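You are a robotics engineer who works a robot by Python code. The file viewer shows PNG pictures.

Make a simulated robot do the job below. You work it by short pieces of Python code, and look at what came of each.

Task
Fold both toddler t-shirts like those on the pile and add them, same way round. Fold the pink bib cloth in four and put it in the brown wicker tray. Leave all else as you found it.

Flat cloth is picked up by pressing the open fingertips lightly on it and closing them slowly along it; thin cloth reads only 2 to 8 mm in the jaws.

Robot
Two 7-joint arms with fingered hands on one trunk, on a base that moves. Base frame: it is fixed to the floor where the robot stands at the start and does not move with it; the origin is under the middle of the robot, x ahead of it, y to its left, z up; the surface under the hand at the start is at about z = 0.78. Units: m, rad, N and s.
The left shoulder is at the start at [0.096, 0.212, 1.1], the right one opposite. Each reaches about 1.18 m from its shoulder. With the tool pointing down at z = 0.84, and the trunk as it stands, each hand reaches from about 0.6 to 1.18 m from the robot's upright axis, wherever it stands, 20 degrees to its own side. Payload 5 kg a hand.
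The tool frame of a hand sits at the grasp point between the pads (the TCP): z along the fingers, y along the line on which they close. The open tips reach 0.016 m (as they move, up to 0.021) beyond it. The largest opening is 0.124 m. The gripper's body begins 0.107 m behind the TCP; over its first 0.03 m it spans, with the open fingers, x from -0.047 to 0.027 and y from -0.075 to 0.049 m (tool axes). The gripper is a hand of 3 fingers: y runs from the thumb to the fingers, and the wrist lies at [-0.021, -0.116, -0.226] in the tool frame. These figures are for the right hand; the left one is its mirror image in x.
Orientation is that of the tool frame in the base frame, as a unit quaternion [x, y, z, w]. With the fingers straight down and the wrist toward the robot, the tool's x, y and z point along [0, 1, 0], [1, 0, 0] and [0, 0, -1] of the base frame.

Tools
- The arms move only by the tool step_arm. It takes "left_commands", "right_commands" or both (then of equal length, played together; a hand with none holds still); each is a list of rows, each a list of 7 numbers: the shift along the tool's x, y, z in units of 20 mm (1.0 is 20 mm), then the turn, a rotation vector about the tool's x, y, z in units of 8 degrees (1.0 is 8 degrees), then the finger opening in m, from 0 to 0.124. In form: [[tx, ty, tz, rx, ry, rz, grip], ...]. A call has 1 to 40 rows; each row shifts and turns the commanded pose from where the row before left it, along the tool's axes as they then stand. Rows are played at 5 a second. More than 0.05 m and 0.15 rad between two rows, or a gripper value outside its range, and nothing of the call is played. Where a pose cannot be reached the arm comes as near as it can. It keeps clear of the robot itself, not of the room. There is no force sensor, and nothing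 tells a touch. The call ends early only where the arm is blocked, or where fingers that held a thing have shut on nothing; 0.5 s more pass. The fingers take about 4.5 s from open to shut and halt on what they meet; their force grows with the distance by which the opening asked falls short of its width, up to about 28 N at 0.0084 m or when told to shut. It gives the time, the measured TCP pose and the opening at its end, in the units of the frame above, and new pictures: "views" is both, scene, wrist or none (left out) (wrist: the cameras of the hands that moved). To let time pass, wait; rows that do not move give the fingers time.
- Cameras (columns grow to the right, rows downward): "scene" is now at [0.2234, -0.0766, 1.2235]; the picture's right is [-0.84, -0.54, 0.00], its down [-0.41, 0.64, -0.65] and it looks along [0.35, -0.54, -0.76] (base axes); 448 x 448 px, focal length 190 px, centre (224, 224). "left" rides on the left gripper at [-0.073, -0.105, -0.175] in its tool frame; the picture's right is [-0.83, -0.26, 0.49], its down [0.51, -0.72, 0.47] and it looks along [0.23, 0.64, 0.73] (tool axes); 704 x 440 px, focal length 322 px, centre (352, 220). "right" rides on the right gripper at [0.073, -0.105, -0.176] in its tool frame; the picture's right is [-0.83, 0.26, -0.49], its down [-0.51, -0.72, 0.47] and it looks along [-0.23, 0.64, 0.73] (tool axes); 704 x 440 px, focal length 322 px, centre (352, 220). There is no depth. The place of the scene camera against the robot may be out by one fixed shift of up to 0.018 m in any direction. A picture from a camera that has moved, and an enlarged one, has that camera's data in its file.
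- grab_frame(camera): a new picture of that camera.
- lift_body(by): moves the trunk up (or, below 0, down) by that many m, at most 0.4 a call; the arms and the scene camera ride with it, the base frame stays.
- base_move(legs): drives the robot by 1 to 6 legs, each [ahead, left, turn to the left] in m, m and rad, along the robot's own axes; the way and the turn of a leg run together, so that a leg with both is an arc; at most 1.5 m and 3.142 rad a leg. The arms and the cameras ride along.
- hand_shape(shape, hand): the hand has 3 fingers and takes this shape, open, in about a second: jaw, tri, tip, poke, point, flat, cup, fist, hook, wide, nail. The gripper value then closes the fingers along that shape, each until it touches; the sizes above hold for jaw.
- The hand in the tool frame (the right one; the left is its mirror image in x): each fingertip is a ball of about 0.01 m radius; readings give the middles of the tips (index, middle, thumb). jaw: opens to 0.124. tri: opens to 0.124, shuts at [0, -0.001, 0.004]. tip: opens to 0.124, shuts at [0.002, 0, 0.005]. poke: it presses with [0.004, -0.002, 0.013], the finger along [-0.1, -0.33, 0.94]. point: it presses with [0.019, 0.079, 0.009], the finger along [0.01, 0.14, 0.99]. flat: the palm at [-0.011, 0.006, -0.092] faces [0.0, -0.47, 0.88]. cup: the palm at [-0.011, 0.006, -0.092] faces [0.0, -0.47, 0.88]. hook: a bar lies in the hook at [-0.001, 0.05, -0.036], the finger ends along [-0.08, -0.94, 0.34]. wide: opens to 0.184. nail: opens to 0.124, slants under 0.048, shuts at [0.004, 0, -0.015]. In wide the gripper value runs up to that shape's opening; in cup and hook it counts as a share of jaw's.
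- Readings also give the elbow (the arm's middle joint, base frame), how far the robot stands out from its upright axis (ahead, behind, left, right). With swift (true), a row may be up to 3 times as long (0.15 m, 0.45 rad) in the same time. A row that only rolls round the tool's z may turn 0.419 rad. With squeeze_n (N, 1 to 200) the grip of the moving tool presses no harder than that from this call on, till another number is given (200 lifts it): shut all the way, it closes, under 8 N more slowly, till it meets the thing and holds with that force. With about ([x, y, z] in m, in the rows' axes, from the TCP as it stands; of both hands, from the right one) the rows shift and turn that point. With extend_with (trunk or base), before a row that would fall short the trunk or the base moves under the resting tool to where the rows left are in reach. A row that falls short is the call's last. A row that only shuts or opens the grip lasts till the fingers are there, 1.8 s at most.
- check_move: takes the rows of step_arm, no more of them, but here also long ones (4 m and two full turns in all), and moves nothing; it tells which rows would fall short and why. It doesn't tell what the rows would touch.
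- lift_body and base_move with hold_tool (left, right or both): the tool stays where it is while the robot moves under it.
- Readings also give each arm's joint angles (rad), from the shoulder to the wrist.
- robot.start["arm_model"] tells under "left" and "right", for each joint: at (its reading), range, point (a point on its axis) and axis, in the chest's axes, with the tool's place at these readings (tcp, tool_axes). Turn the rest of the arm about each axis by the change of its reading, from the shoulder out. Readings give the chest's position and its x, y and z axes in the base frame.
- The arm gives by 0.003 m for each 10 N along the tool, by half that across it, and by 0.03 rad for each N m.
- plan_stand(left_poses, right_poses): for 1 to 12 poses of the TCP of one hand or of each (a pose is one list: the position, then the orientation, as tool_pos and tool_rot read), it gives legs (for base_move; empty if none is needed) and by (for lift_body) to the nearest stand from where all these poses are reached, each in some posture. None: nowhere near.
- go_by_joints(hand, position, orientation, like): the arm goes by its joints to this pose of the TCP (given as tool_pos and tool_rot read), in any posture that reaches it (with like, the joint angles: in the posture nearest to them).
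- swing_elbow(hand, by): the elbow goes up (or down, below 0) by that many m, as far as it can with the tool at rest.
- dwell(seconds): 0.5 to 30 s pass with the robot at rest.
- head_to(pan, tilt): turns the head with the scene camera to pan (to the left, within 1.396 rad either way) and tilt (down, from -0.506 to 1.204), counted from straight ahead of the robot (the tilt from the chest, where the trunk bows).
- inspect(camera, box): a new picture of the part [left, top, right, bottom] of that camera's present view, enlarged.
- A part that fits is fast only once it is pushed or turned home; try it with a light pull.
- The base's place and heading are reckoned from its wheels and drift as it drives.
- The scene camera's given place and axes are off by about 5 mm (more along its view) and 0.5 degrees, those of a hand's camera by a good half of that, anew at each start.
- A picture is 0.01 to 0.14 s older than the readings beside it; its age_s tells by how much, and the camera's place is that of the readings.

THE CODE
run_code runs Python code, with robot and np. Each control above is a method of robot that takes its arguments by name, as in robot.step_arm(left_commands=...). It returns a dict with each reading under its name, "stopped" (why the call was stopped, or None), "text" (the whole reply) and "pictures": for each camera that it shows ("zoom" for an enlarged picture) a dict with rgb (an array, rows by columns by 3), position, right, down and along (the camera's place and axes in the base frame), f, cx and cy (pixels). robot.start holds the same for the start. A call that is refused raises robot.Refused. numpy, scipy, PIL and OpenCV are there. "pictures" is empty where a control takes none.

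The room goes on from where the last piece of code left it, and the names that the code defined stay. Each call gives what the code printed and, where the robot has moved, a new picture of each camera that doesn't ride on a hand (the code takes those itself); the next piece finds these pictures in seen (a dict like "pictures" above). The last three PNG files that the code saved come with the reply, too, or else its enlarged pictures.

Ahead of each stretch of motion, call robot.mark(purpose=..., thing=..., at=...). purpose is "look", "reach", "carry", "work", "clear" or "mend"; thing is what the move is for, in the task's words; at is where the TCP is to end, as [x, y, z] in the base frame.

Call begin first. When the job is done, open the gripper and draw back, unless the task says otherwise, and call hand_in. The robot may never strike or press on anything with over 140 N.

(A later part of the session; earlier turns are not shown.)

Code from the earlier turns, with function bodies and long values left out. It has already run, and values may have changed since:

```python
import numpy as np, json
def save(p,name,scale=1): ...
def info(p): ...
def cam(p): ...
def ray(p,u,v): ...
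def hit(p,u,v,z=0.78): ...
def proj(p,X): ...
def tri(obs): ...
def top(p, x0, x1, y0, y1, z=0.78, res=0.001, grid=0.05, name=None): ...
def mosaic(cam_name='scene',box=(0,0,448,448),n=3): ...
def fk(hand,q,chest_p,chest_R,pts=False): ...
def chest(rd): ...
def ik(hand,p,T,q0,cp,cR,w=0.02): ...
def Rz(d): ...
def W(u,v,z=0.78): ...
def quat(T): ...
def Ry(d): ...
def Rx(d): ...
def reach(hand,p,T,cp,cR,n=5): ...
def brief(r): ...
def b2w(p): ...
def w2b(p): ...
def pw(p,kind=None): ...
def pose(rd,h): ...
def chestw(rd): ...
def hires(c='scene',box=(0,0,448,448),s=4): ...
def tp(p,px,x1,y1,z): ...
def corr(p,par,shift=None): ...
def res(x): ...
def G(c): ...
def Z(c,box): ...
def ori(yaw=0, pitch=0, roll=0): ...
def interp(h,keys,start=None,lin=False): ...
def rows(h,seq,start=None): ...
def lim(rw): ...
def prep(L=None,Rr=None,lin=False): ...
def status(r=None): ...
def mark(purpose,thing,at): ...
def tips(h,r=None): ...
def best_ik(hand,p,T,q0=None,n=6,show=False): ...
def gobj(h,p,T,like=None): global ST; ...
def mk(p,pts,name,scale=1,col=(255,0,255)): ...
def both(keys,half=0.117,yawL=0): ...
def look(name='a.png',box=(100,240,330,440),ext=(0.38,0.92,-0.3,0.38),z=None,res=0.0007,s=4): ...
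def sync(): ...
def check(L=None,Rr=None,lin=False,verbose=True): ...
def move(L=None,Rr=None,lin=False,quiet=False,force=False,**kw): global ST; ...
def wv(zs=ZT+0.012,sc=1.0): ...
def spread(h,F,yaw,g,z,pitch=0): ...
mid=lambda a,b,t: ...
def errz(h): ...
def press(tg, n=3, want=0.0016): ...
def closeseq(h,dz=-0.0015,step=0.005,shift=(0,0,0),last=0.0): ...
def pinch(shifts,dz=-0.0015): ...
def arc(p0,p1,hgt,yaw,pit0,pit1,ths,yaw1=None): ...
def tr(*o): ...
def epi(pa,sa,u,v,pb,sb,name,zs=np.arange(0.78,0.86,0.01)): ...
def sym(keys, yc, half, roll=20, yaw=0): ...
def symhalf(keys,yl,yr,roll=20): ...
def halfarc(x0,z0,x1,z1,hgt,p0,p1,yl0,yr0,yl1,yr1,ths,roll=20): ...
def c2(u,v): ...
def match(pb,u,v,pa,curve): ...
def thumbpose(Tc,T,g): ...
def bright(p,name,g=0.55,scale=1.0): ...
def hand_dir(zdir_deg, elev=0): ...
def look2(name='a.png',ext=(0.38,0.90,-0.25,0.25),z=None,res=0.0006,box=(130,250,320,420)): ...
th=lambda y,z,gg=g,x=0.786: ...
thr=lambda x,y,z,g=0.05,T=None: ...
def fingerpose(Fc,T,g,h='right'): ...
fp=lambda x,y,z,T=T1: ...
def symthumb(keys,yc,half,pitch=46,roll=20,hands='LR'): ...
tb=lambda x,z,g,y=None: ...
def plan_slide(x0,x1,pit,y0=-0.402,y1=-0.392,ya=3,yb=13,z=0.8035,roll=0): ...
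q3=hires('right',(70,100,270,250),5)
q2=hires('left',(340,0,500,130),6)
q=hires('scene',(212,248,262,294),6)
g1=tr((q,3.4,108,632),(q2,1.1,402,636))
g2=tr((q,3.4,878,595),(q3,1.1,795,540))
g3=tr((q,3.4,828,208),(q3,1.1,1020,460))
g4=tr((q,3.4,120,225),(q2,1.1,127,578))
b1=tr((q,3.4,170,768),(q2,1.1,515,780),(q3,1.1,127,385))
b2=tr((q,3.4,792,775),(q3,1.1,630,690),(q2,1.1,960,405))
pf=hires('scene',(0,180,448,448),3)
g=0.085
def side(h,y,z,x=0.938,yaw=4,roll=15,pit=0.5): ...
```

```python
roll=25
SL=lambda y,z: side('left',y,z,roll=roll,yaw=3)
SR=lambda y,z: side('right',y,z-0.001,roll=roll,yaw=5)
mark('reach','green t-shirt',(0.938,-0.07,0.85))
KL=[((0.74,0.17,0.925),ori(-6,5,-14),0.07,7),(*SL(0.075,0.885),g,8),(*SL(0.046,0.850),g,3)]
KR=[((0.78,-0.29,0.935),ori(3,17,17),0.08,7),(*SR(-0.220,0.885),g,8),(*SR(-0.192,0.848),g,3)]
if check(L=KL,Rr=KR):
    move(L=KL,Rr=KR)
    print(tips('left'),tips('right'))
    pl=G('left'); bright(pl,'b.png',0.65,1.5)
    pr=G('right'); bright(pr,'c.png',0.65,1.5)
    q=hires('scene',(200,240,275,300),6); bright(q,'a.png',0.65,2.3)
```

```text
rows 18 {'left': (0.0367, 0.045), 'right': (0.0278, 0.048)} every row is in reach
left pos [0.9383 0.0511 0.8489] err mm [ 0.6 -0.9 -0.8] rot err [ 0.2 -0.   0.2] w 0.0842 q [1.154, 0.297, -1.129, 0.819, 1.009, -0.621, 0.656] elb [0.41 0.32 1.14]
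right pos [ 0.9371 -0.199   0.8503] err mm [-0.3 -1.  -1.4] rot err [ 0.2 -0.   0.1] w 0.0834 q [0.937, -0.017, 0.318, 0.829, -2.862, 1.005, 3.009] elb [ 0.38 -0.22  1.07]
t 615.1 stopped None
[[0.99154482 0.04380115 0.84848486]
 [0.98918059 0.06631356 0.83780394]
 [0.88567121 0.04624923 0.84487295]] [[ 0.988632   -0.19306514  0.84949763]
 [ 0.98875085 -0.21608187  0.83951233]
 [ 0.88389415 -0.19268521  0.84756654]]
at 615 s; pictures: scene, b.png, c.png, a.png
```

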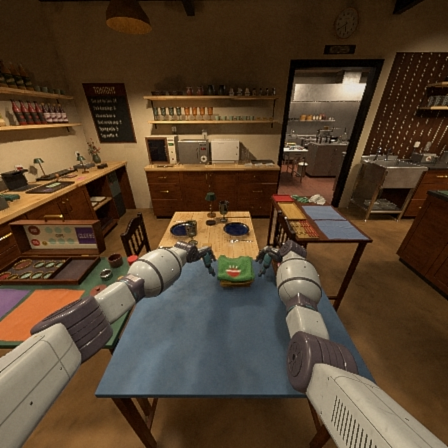

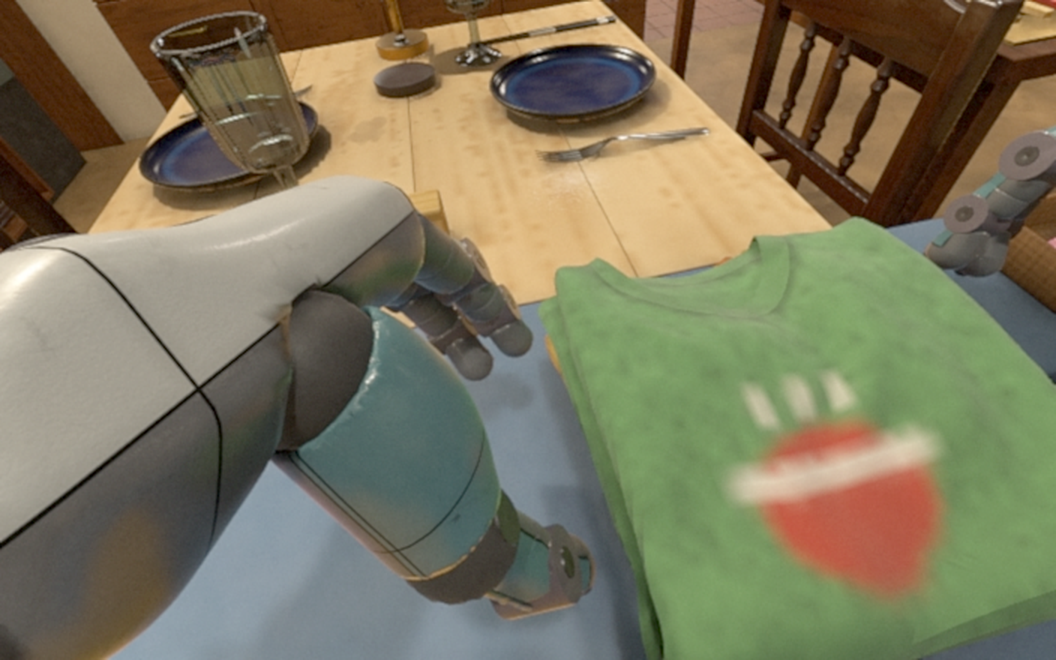

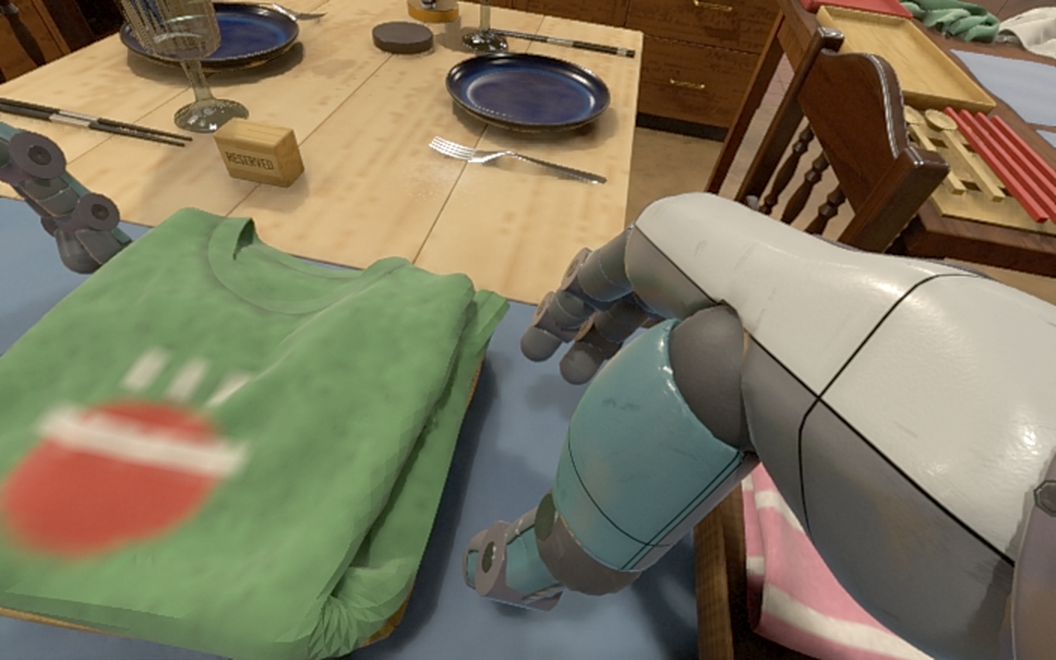

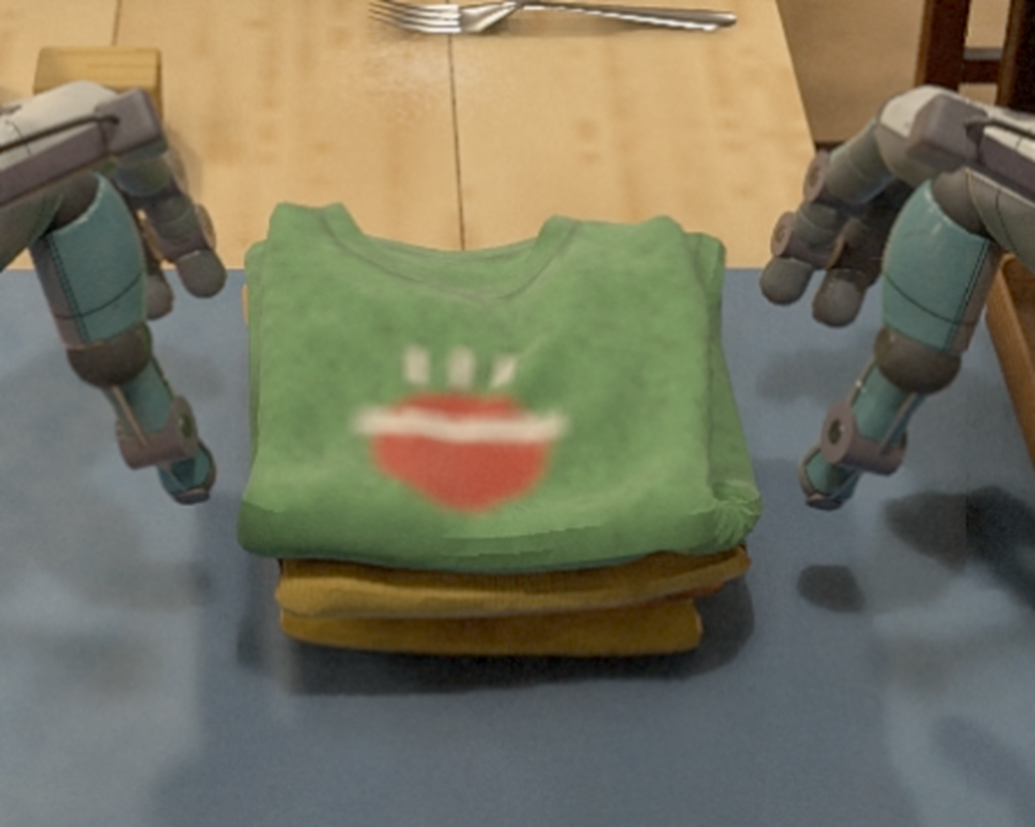

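```python
SL=lambda y,z: side('left',y,z,x=0.942,roll=25,yaw=3)
SR=lambda y,z,r=28: side('right',y,z-0.001,x=0.943,roll=r,yaw=4)
mark('work','green t-shirt',(0.942,-0.066,0.85))
KL=[(*SL(0.035,0.850),g,2),(*SL(0.026,0.850),g,5)]
KR=[(*SR(-0.180,0.849,27),g,2),(*SR(-0.156,0.850,29),g,5)]
if check(L=KL,Rr=KR):
    move(L=KL,Rr=KR)
    print(tips('left'),tips('right'))
    pl=G('left'); bright(pl,'b.png',0.65,1.5)
    pr=G('right'); bright(pr,'c.png',0.65,1.5)
    q=hires('scene',(200,240,275,300),6); bright(q,'a.png',0.65,2.3)
```

```text
rows 7 {'left': (0.0069, 0.0), 'right': (0.0071, 0.02)} every row is in reach
left pos [0.9424 0.0316 0.8488] err mm [ 0.8 -0.4 -0.9] rot err [ 0.2 -0.   0.2] w 0.0842 q [1.162, 0.26, -1.129, 0.785, 0.991, -0.62, 0.667] elb [0.42 0.3  1.14]
right pos [ 0.9419 -0.1628  0.8521] err mm [-0.6 -0.7 -1.2] rot err [-0.2  0.4 -0.2] w 0.0834 q [0.951, -0.033, 0.298, 0.791, -2.808, 0.986, 3.023] elb [ 0.38 -0.21  1.07]
t 616.8 stopped None
[[0.99573945 0.02430487 0.84838486]
 [0.99337522 0.04681727 0.83770394]
 [0.88986584 0.02675294 0.84477295]] [[ 0.99336363 -0.15618657  0.85160881]
 [ 0.99376788 -0.17853493  0.84021244]
 [ 0.88862635 -0.1570856   0.84982417]]
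at 617 s; pictures: scene, b.png, c.png, a.png
```

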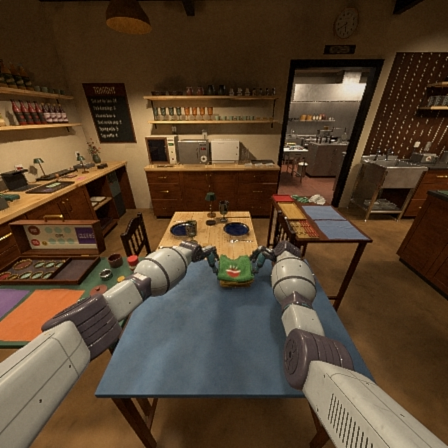

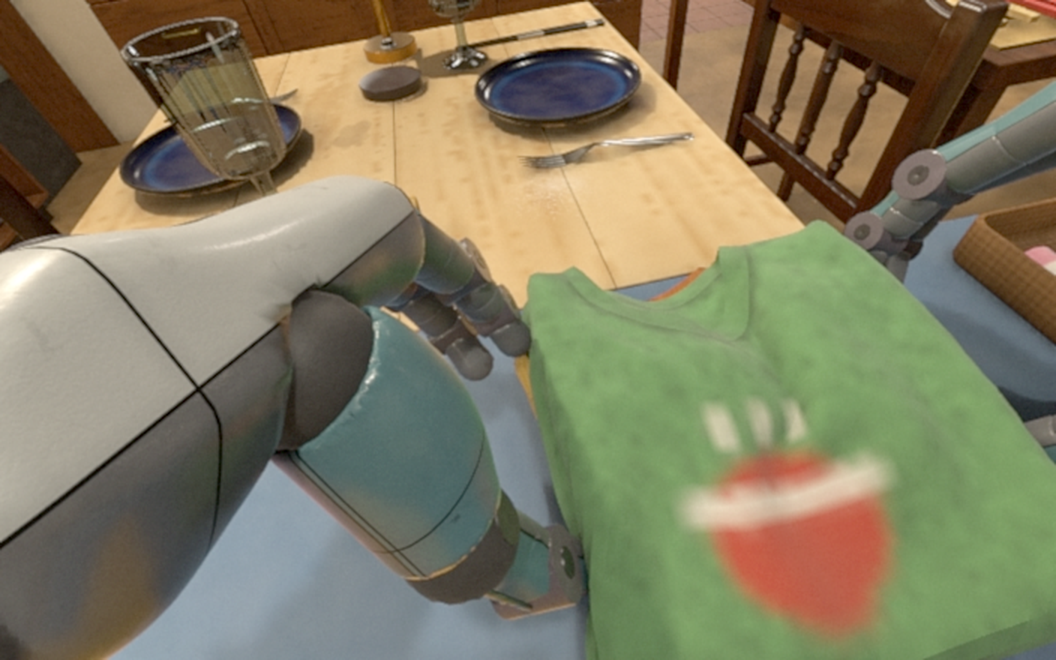

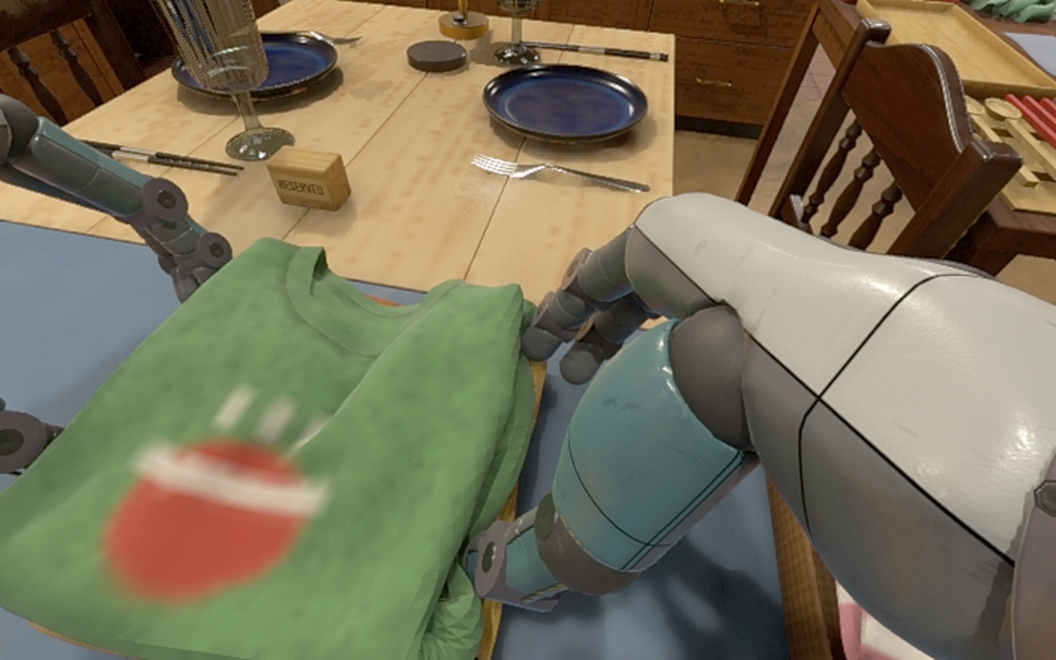

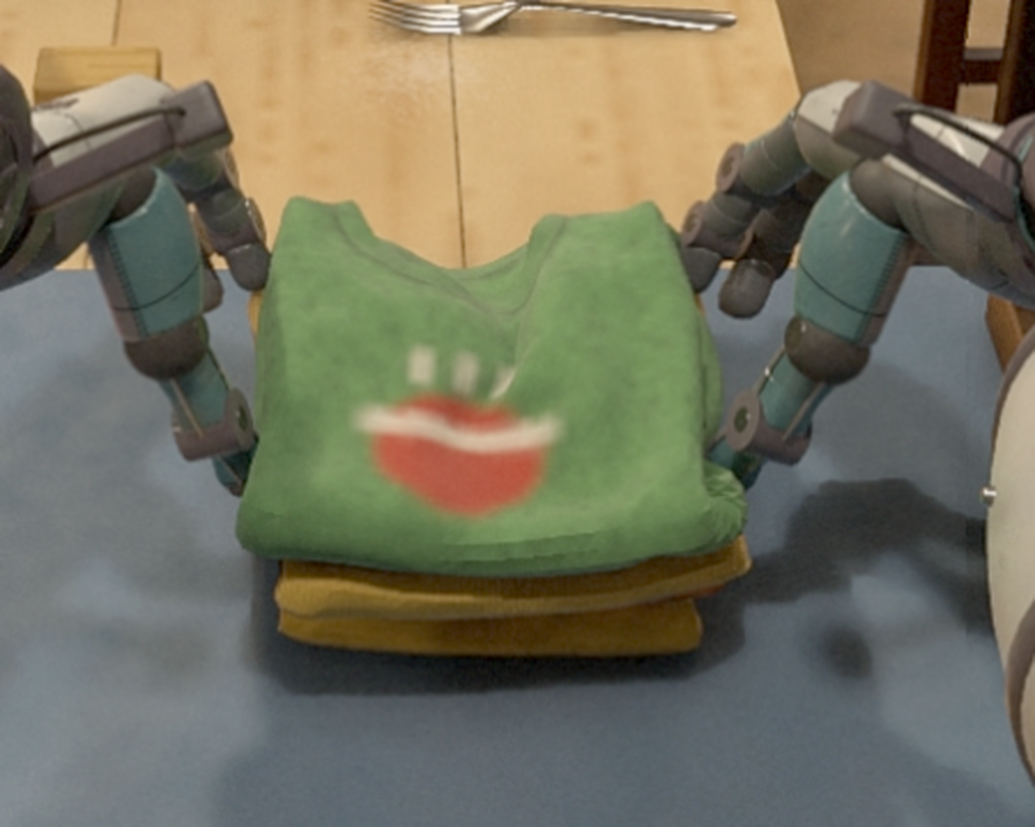

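```python
mark('clear','green t-shirt',(0.93,-0.066,0.86))
KL=[(*SL(0.056,0.853),g,4)]
KR=[(*SR(-0.195,0.853,27),g,4)]
move(L=KL,Rr=KR)
pl=G('left'); bright(pl,'b.png',0.65,1.5)
pr=G('right'); bright(pr,'c.png',0.65,1.5)
q=hires('scene',(200,240,275,300),6); bright(q,'a.png',0.65,2.3)
```

```text
left pos [0.942  0.0614 0.8516] err mm [ 0.3 -0.6 -1.1] rot err [ 0.2 -0.   0.2] w 0.0842 q [1.154, 0.3, -1.11, 0.805, 1.025, -0.627, 0.62] elb [0.41 0.32 1.14]
right pos [ 0.9417 -0.2015  0.8558] err mm [-0.8 -0.5 -0.7] rot err [-0.   0.2 -0. ] w 0.0834 q [0.956, 0.019, 0.269, 0.785, -2.775, 1.0, 3.009] elb [ 0.38 -0.23  1.07]
t 618.3 stopped None
at 618 s; pictures: scene, b.png, c.png, a.png
```

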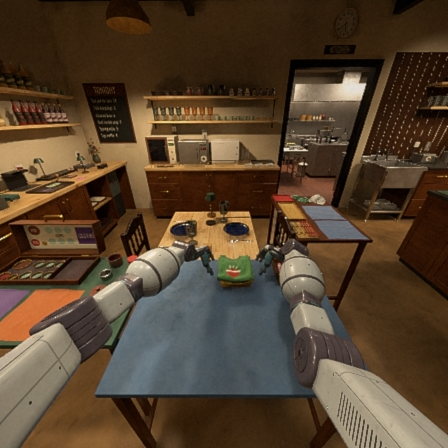

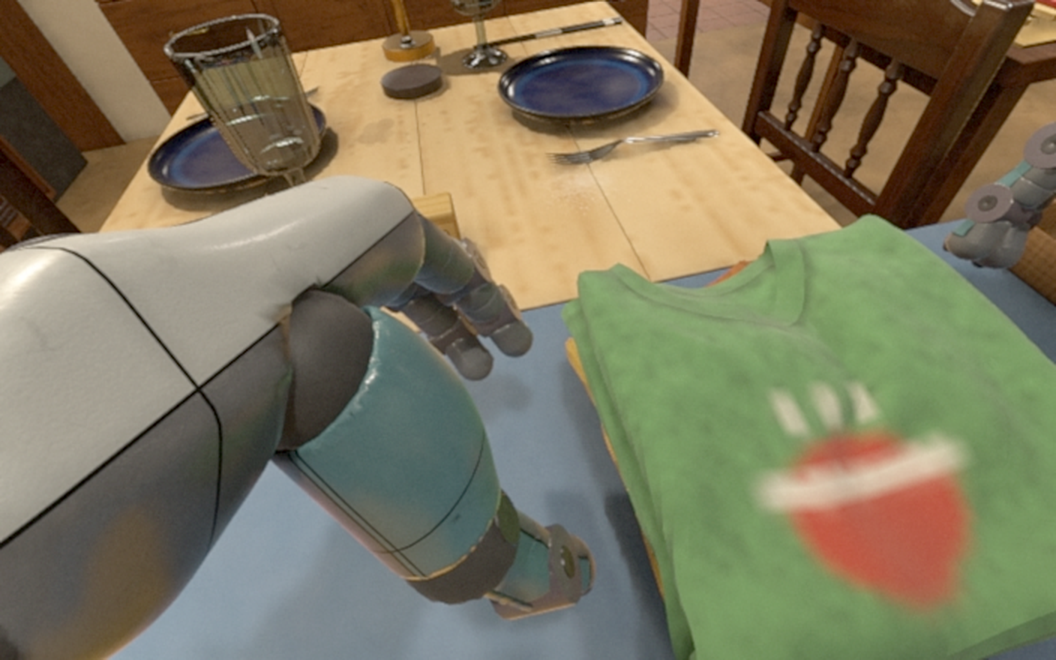

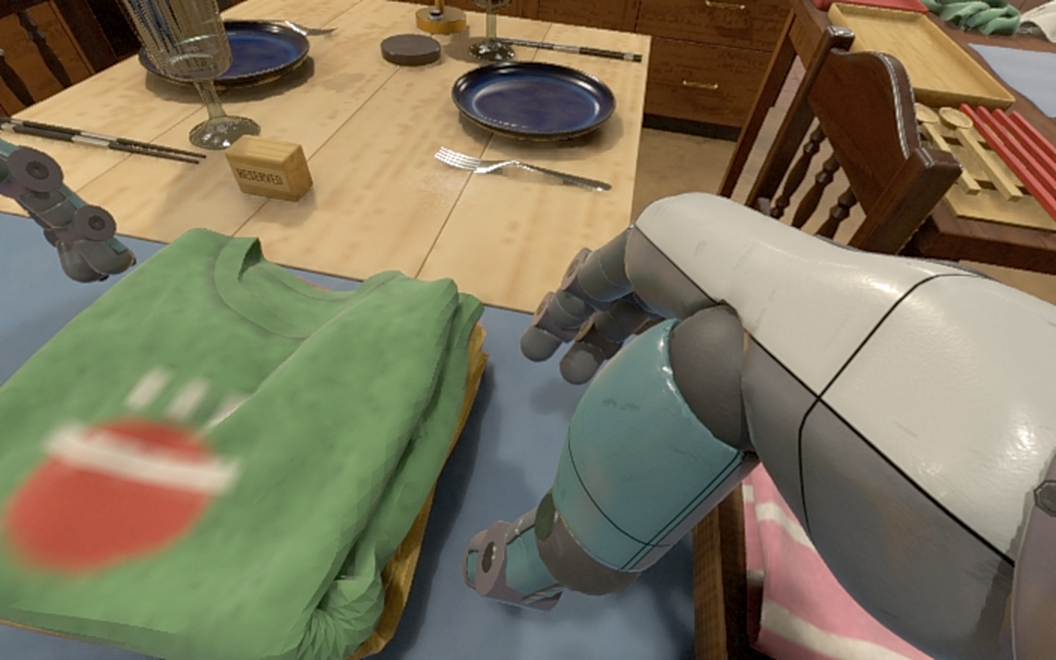

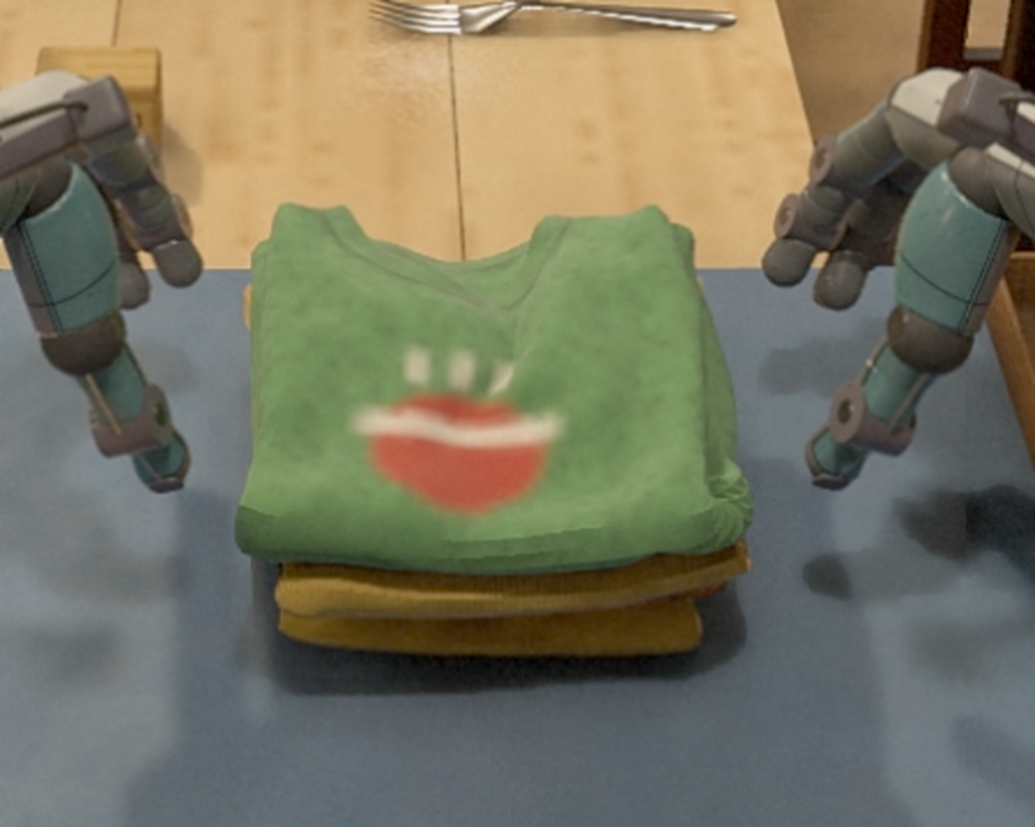

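```python
mark('clear','green t-shirt',(0.60,-0.04,0.98))
KL=[((0.915,0.095,0.905),ori(2,4,-23),0.085,3),((0.76,0.17,0.965),ori(-4,16,-14),0.09,5),((0.60,0.23,0.985),ori(-10,24,-6),0.10,6)]
KR=[((0.915,-0.235,0.905),ori(0,5,25),0.085,3),((0.76,-0.28,0.965),ori(5,20,17),0.09,5),((0.60,-0.31,0.985),ori(10,30,10),0.10,6)]
if check(L=KL,Rr=KR):
    move(L=KL,Rr=KR)
    pf=hires('scene',(0,180,448,448),3); bright(pf,'a.png',0.75,1.0)
    p=hires('scene',(205,240,335,300),6); bright(p,'b.png',0.6,1.6)
    pr=G('right'); bright(pr,'c.png',0.7,1.5)
    for z in (0.847,): print([hit(q,u/2.3,v/2.3,z).round(3) for u,v in [(236,535),(751,510),(252,260),(692,245),(250,420),(735,420)]])
```

```text
rows 14 {'left': (0.0414, 0.054), 'right': (0.0392, 0.06)} every row is in reach
left pos [0.6013 0.2289 0.9832] err mm [ 1.3 -1.1 -1.8] rot err [ 0.  -0.1  0.4] w 0.1002 q [0.667, 1.182, -0.976, 2.21, 0.115, -0.75, 1.264] elb [0.13 0.64 1.2 ]
right pos [ 0.6008 -0.3107  0.9846] err mm [ 0.8 -0.7 -0.4] rot err [ 0.2  0.5 -0.3] w 0.0994 q [0.112, 0.152, 0.365, 2.131, -2.361, 1.126, 2.775] elb [ 0.03 -0.3   0.9 ]
t 621.6 stopped None
[array([0.855, 0.026, 0.847]), array([ 0.865, -0.162,  0.847]), array([1.008, 0.023, 0.847]), array([ 1.016, -0.159,  0.847]), array([0.914, 0.022, 0.847]), array([ 0.912, -0.163,  0.847])]
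at 622 s; pictures: scene, a.png, b.png, c.png
```

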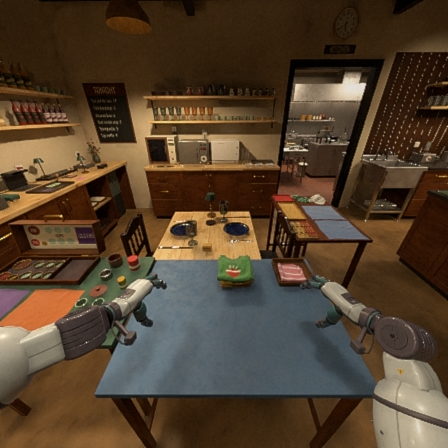

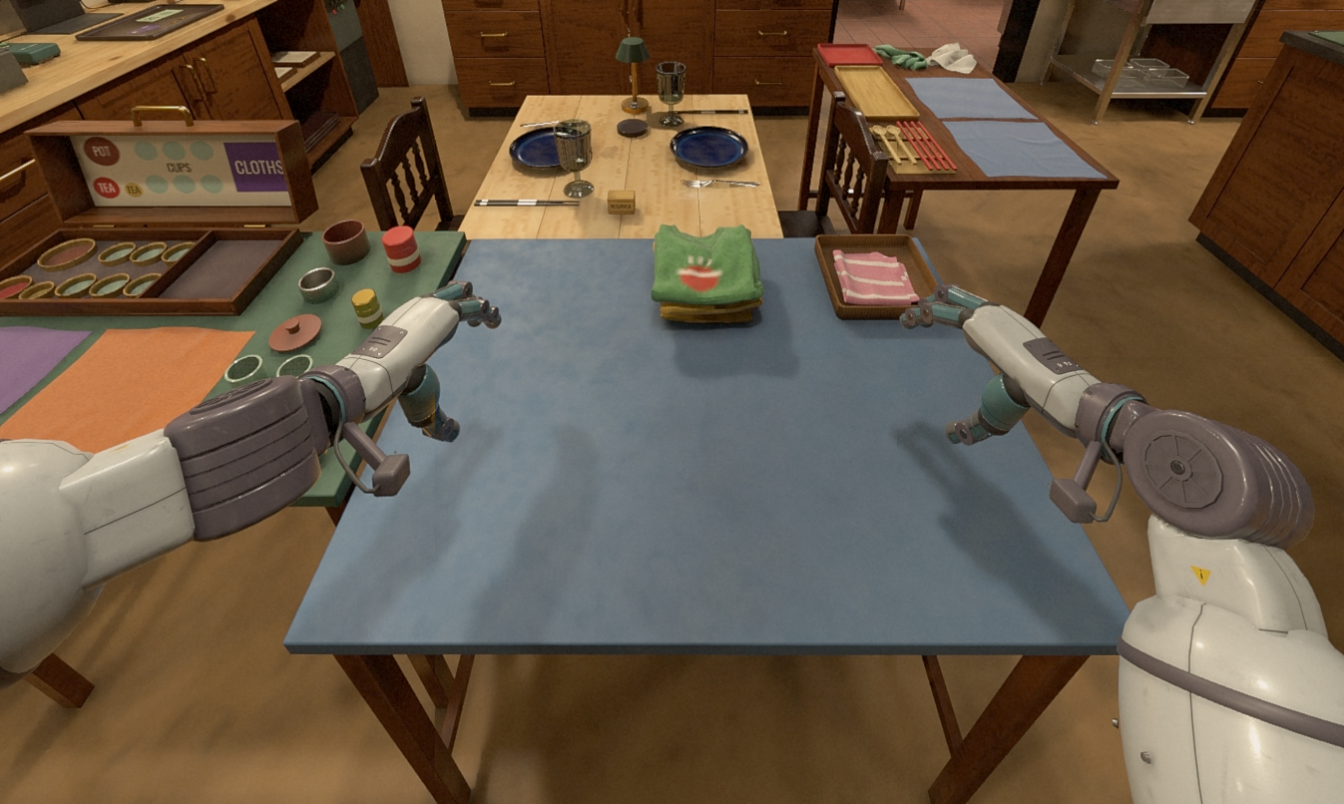

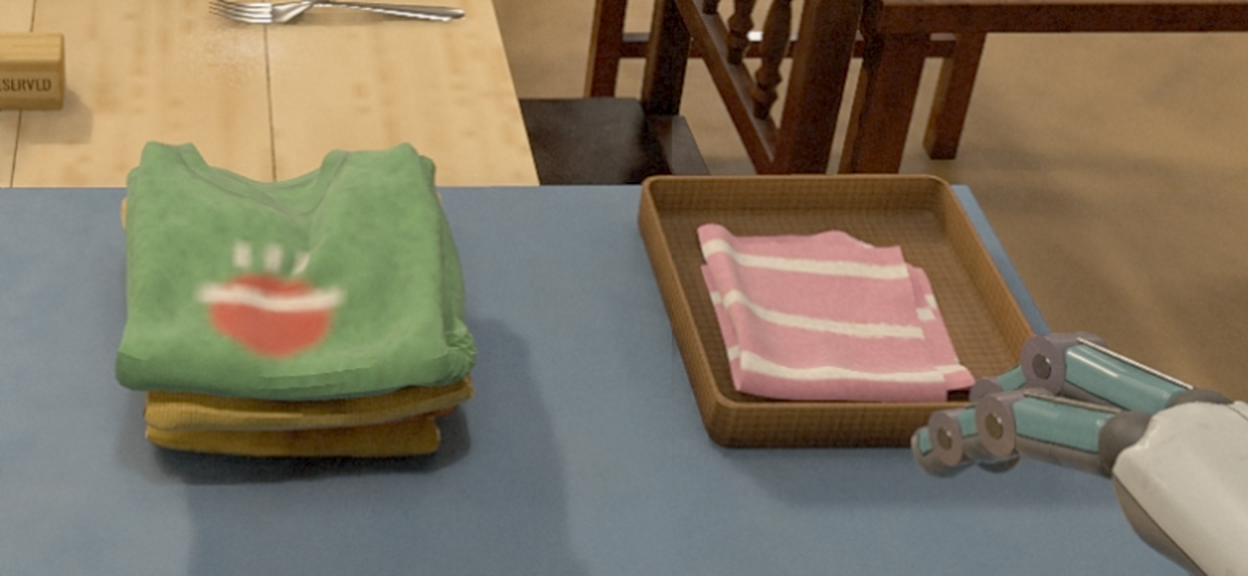

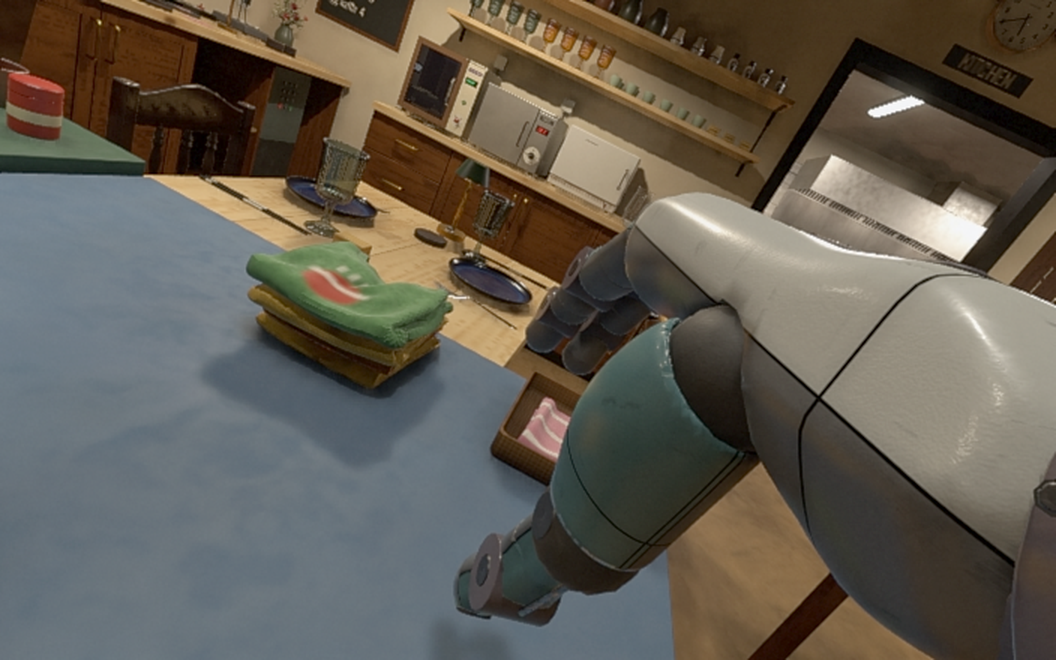

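Request:
hand_in()

```text
Handed in.
```

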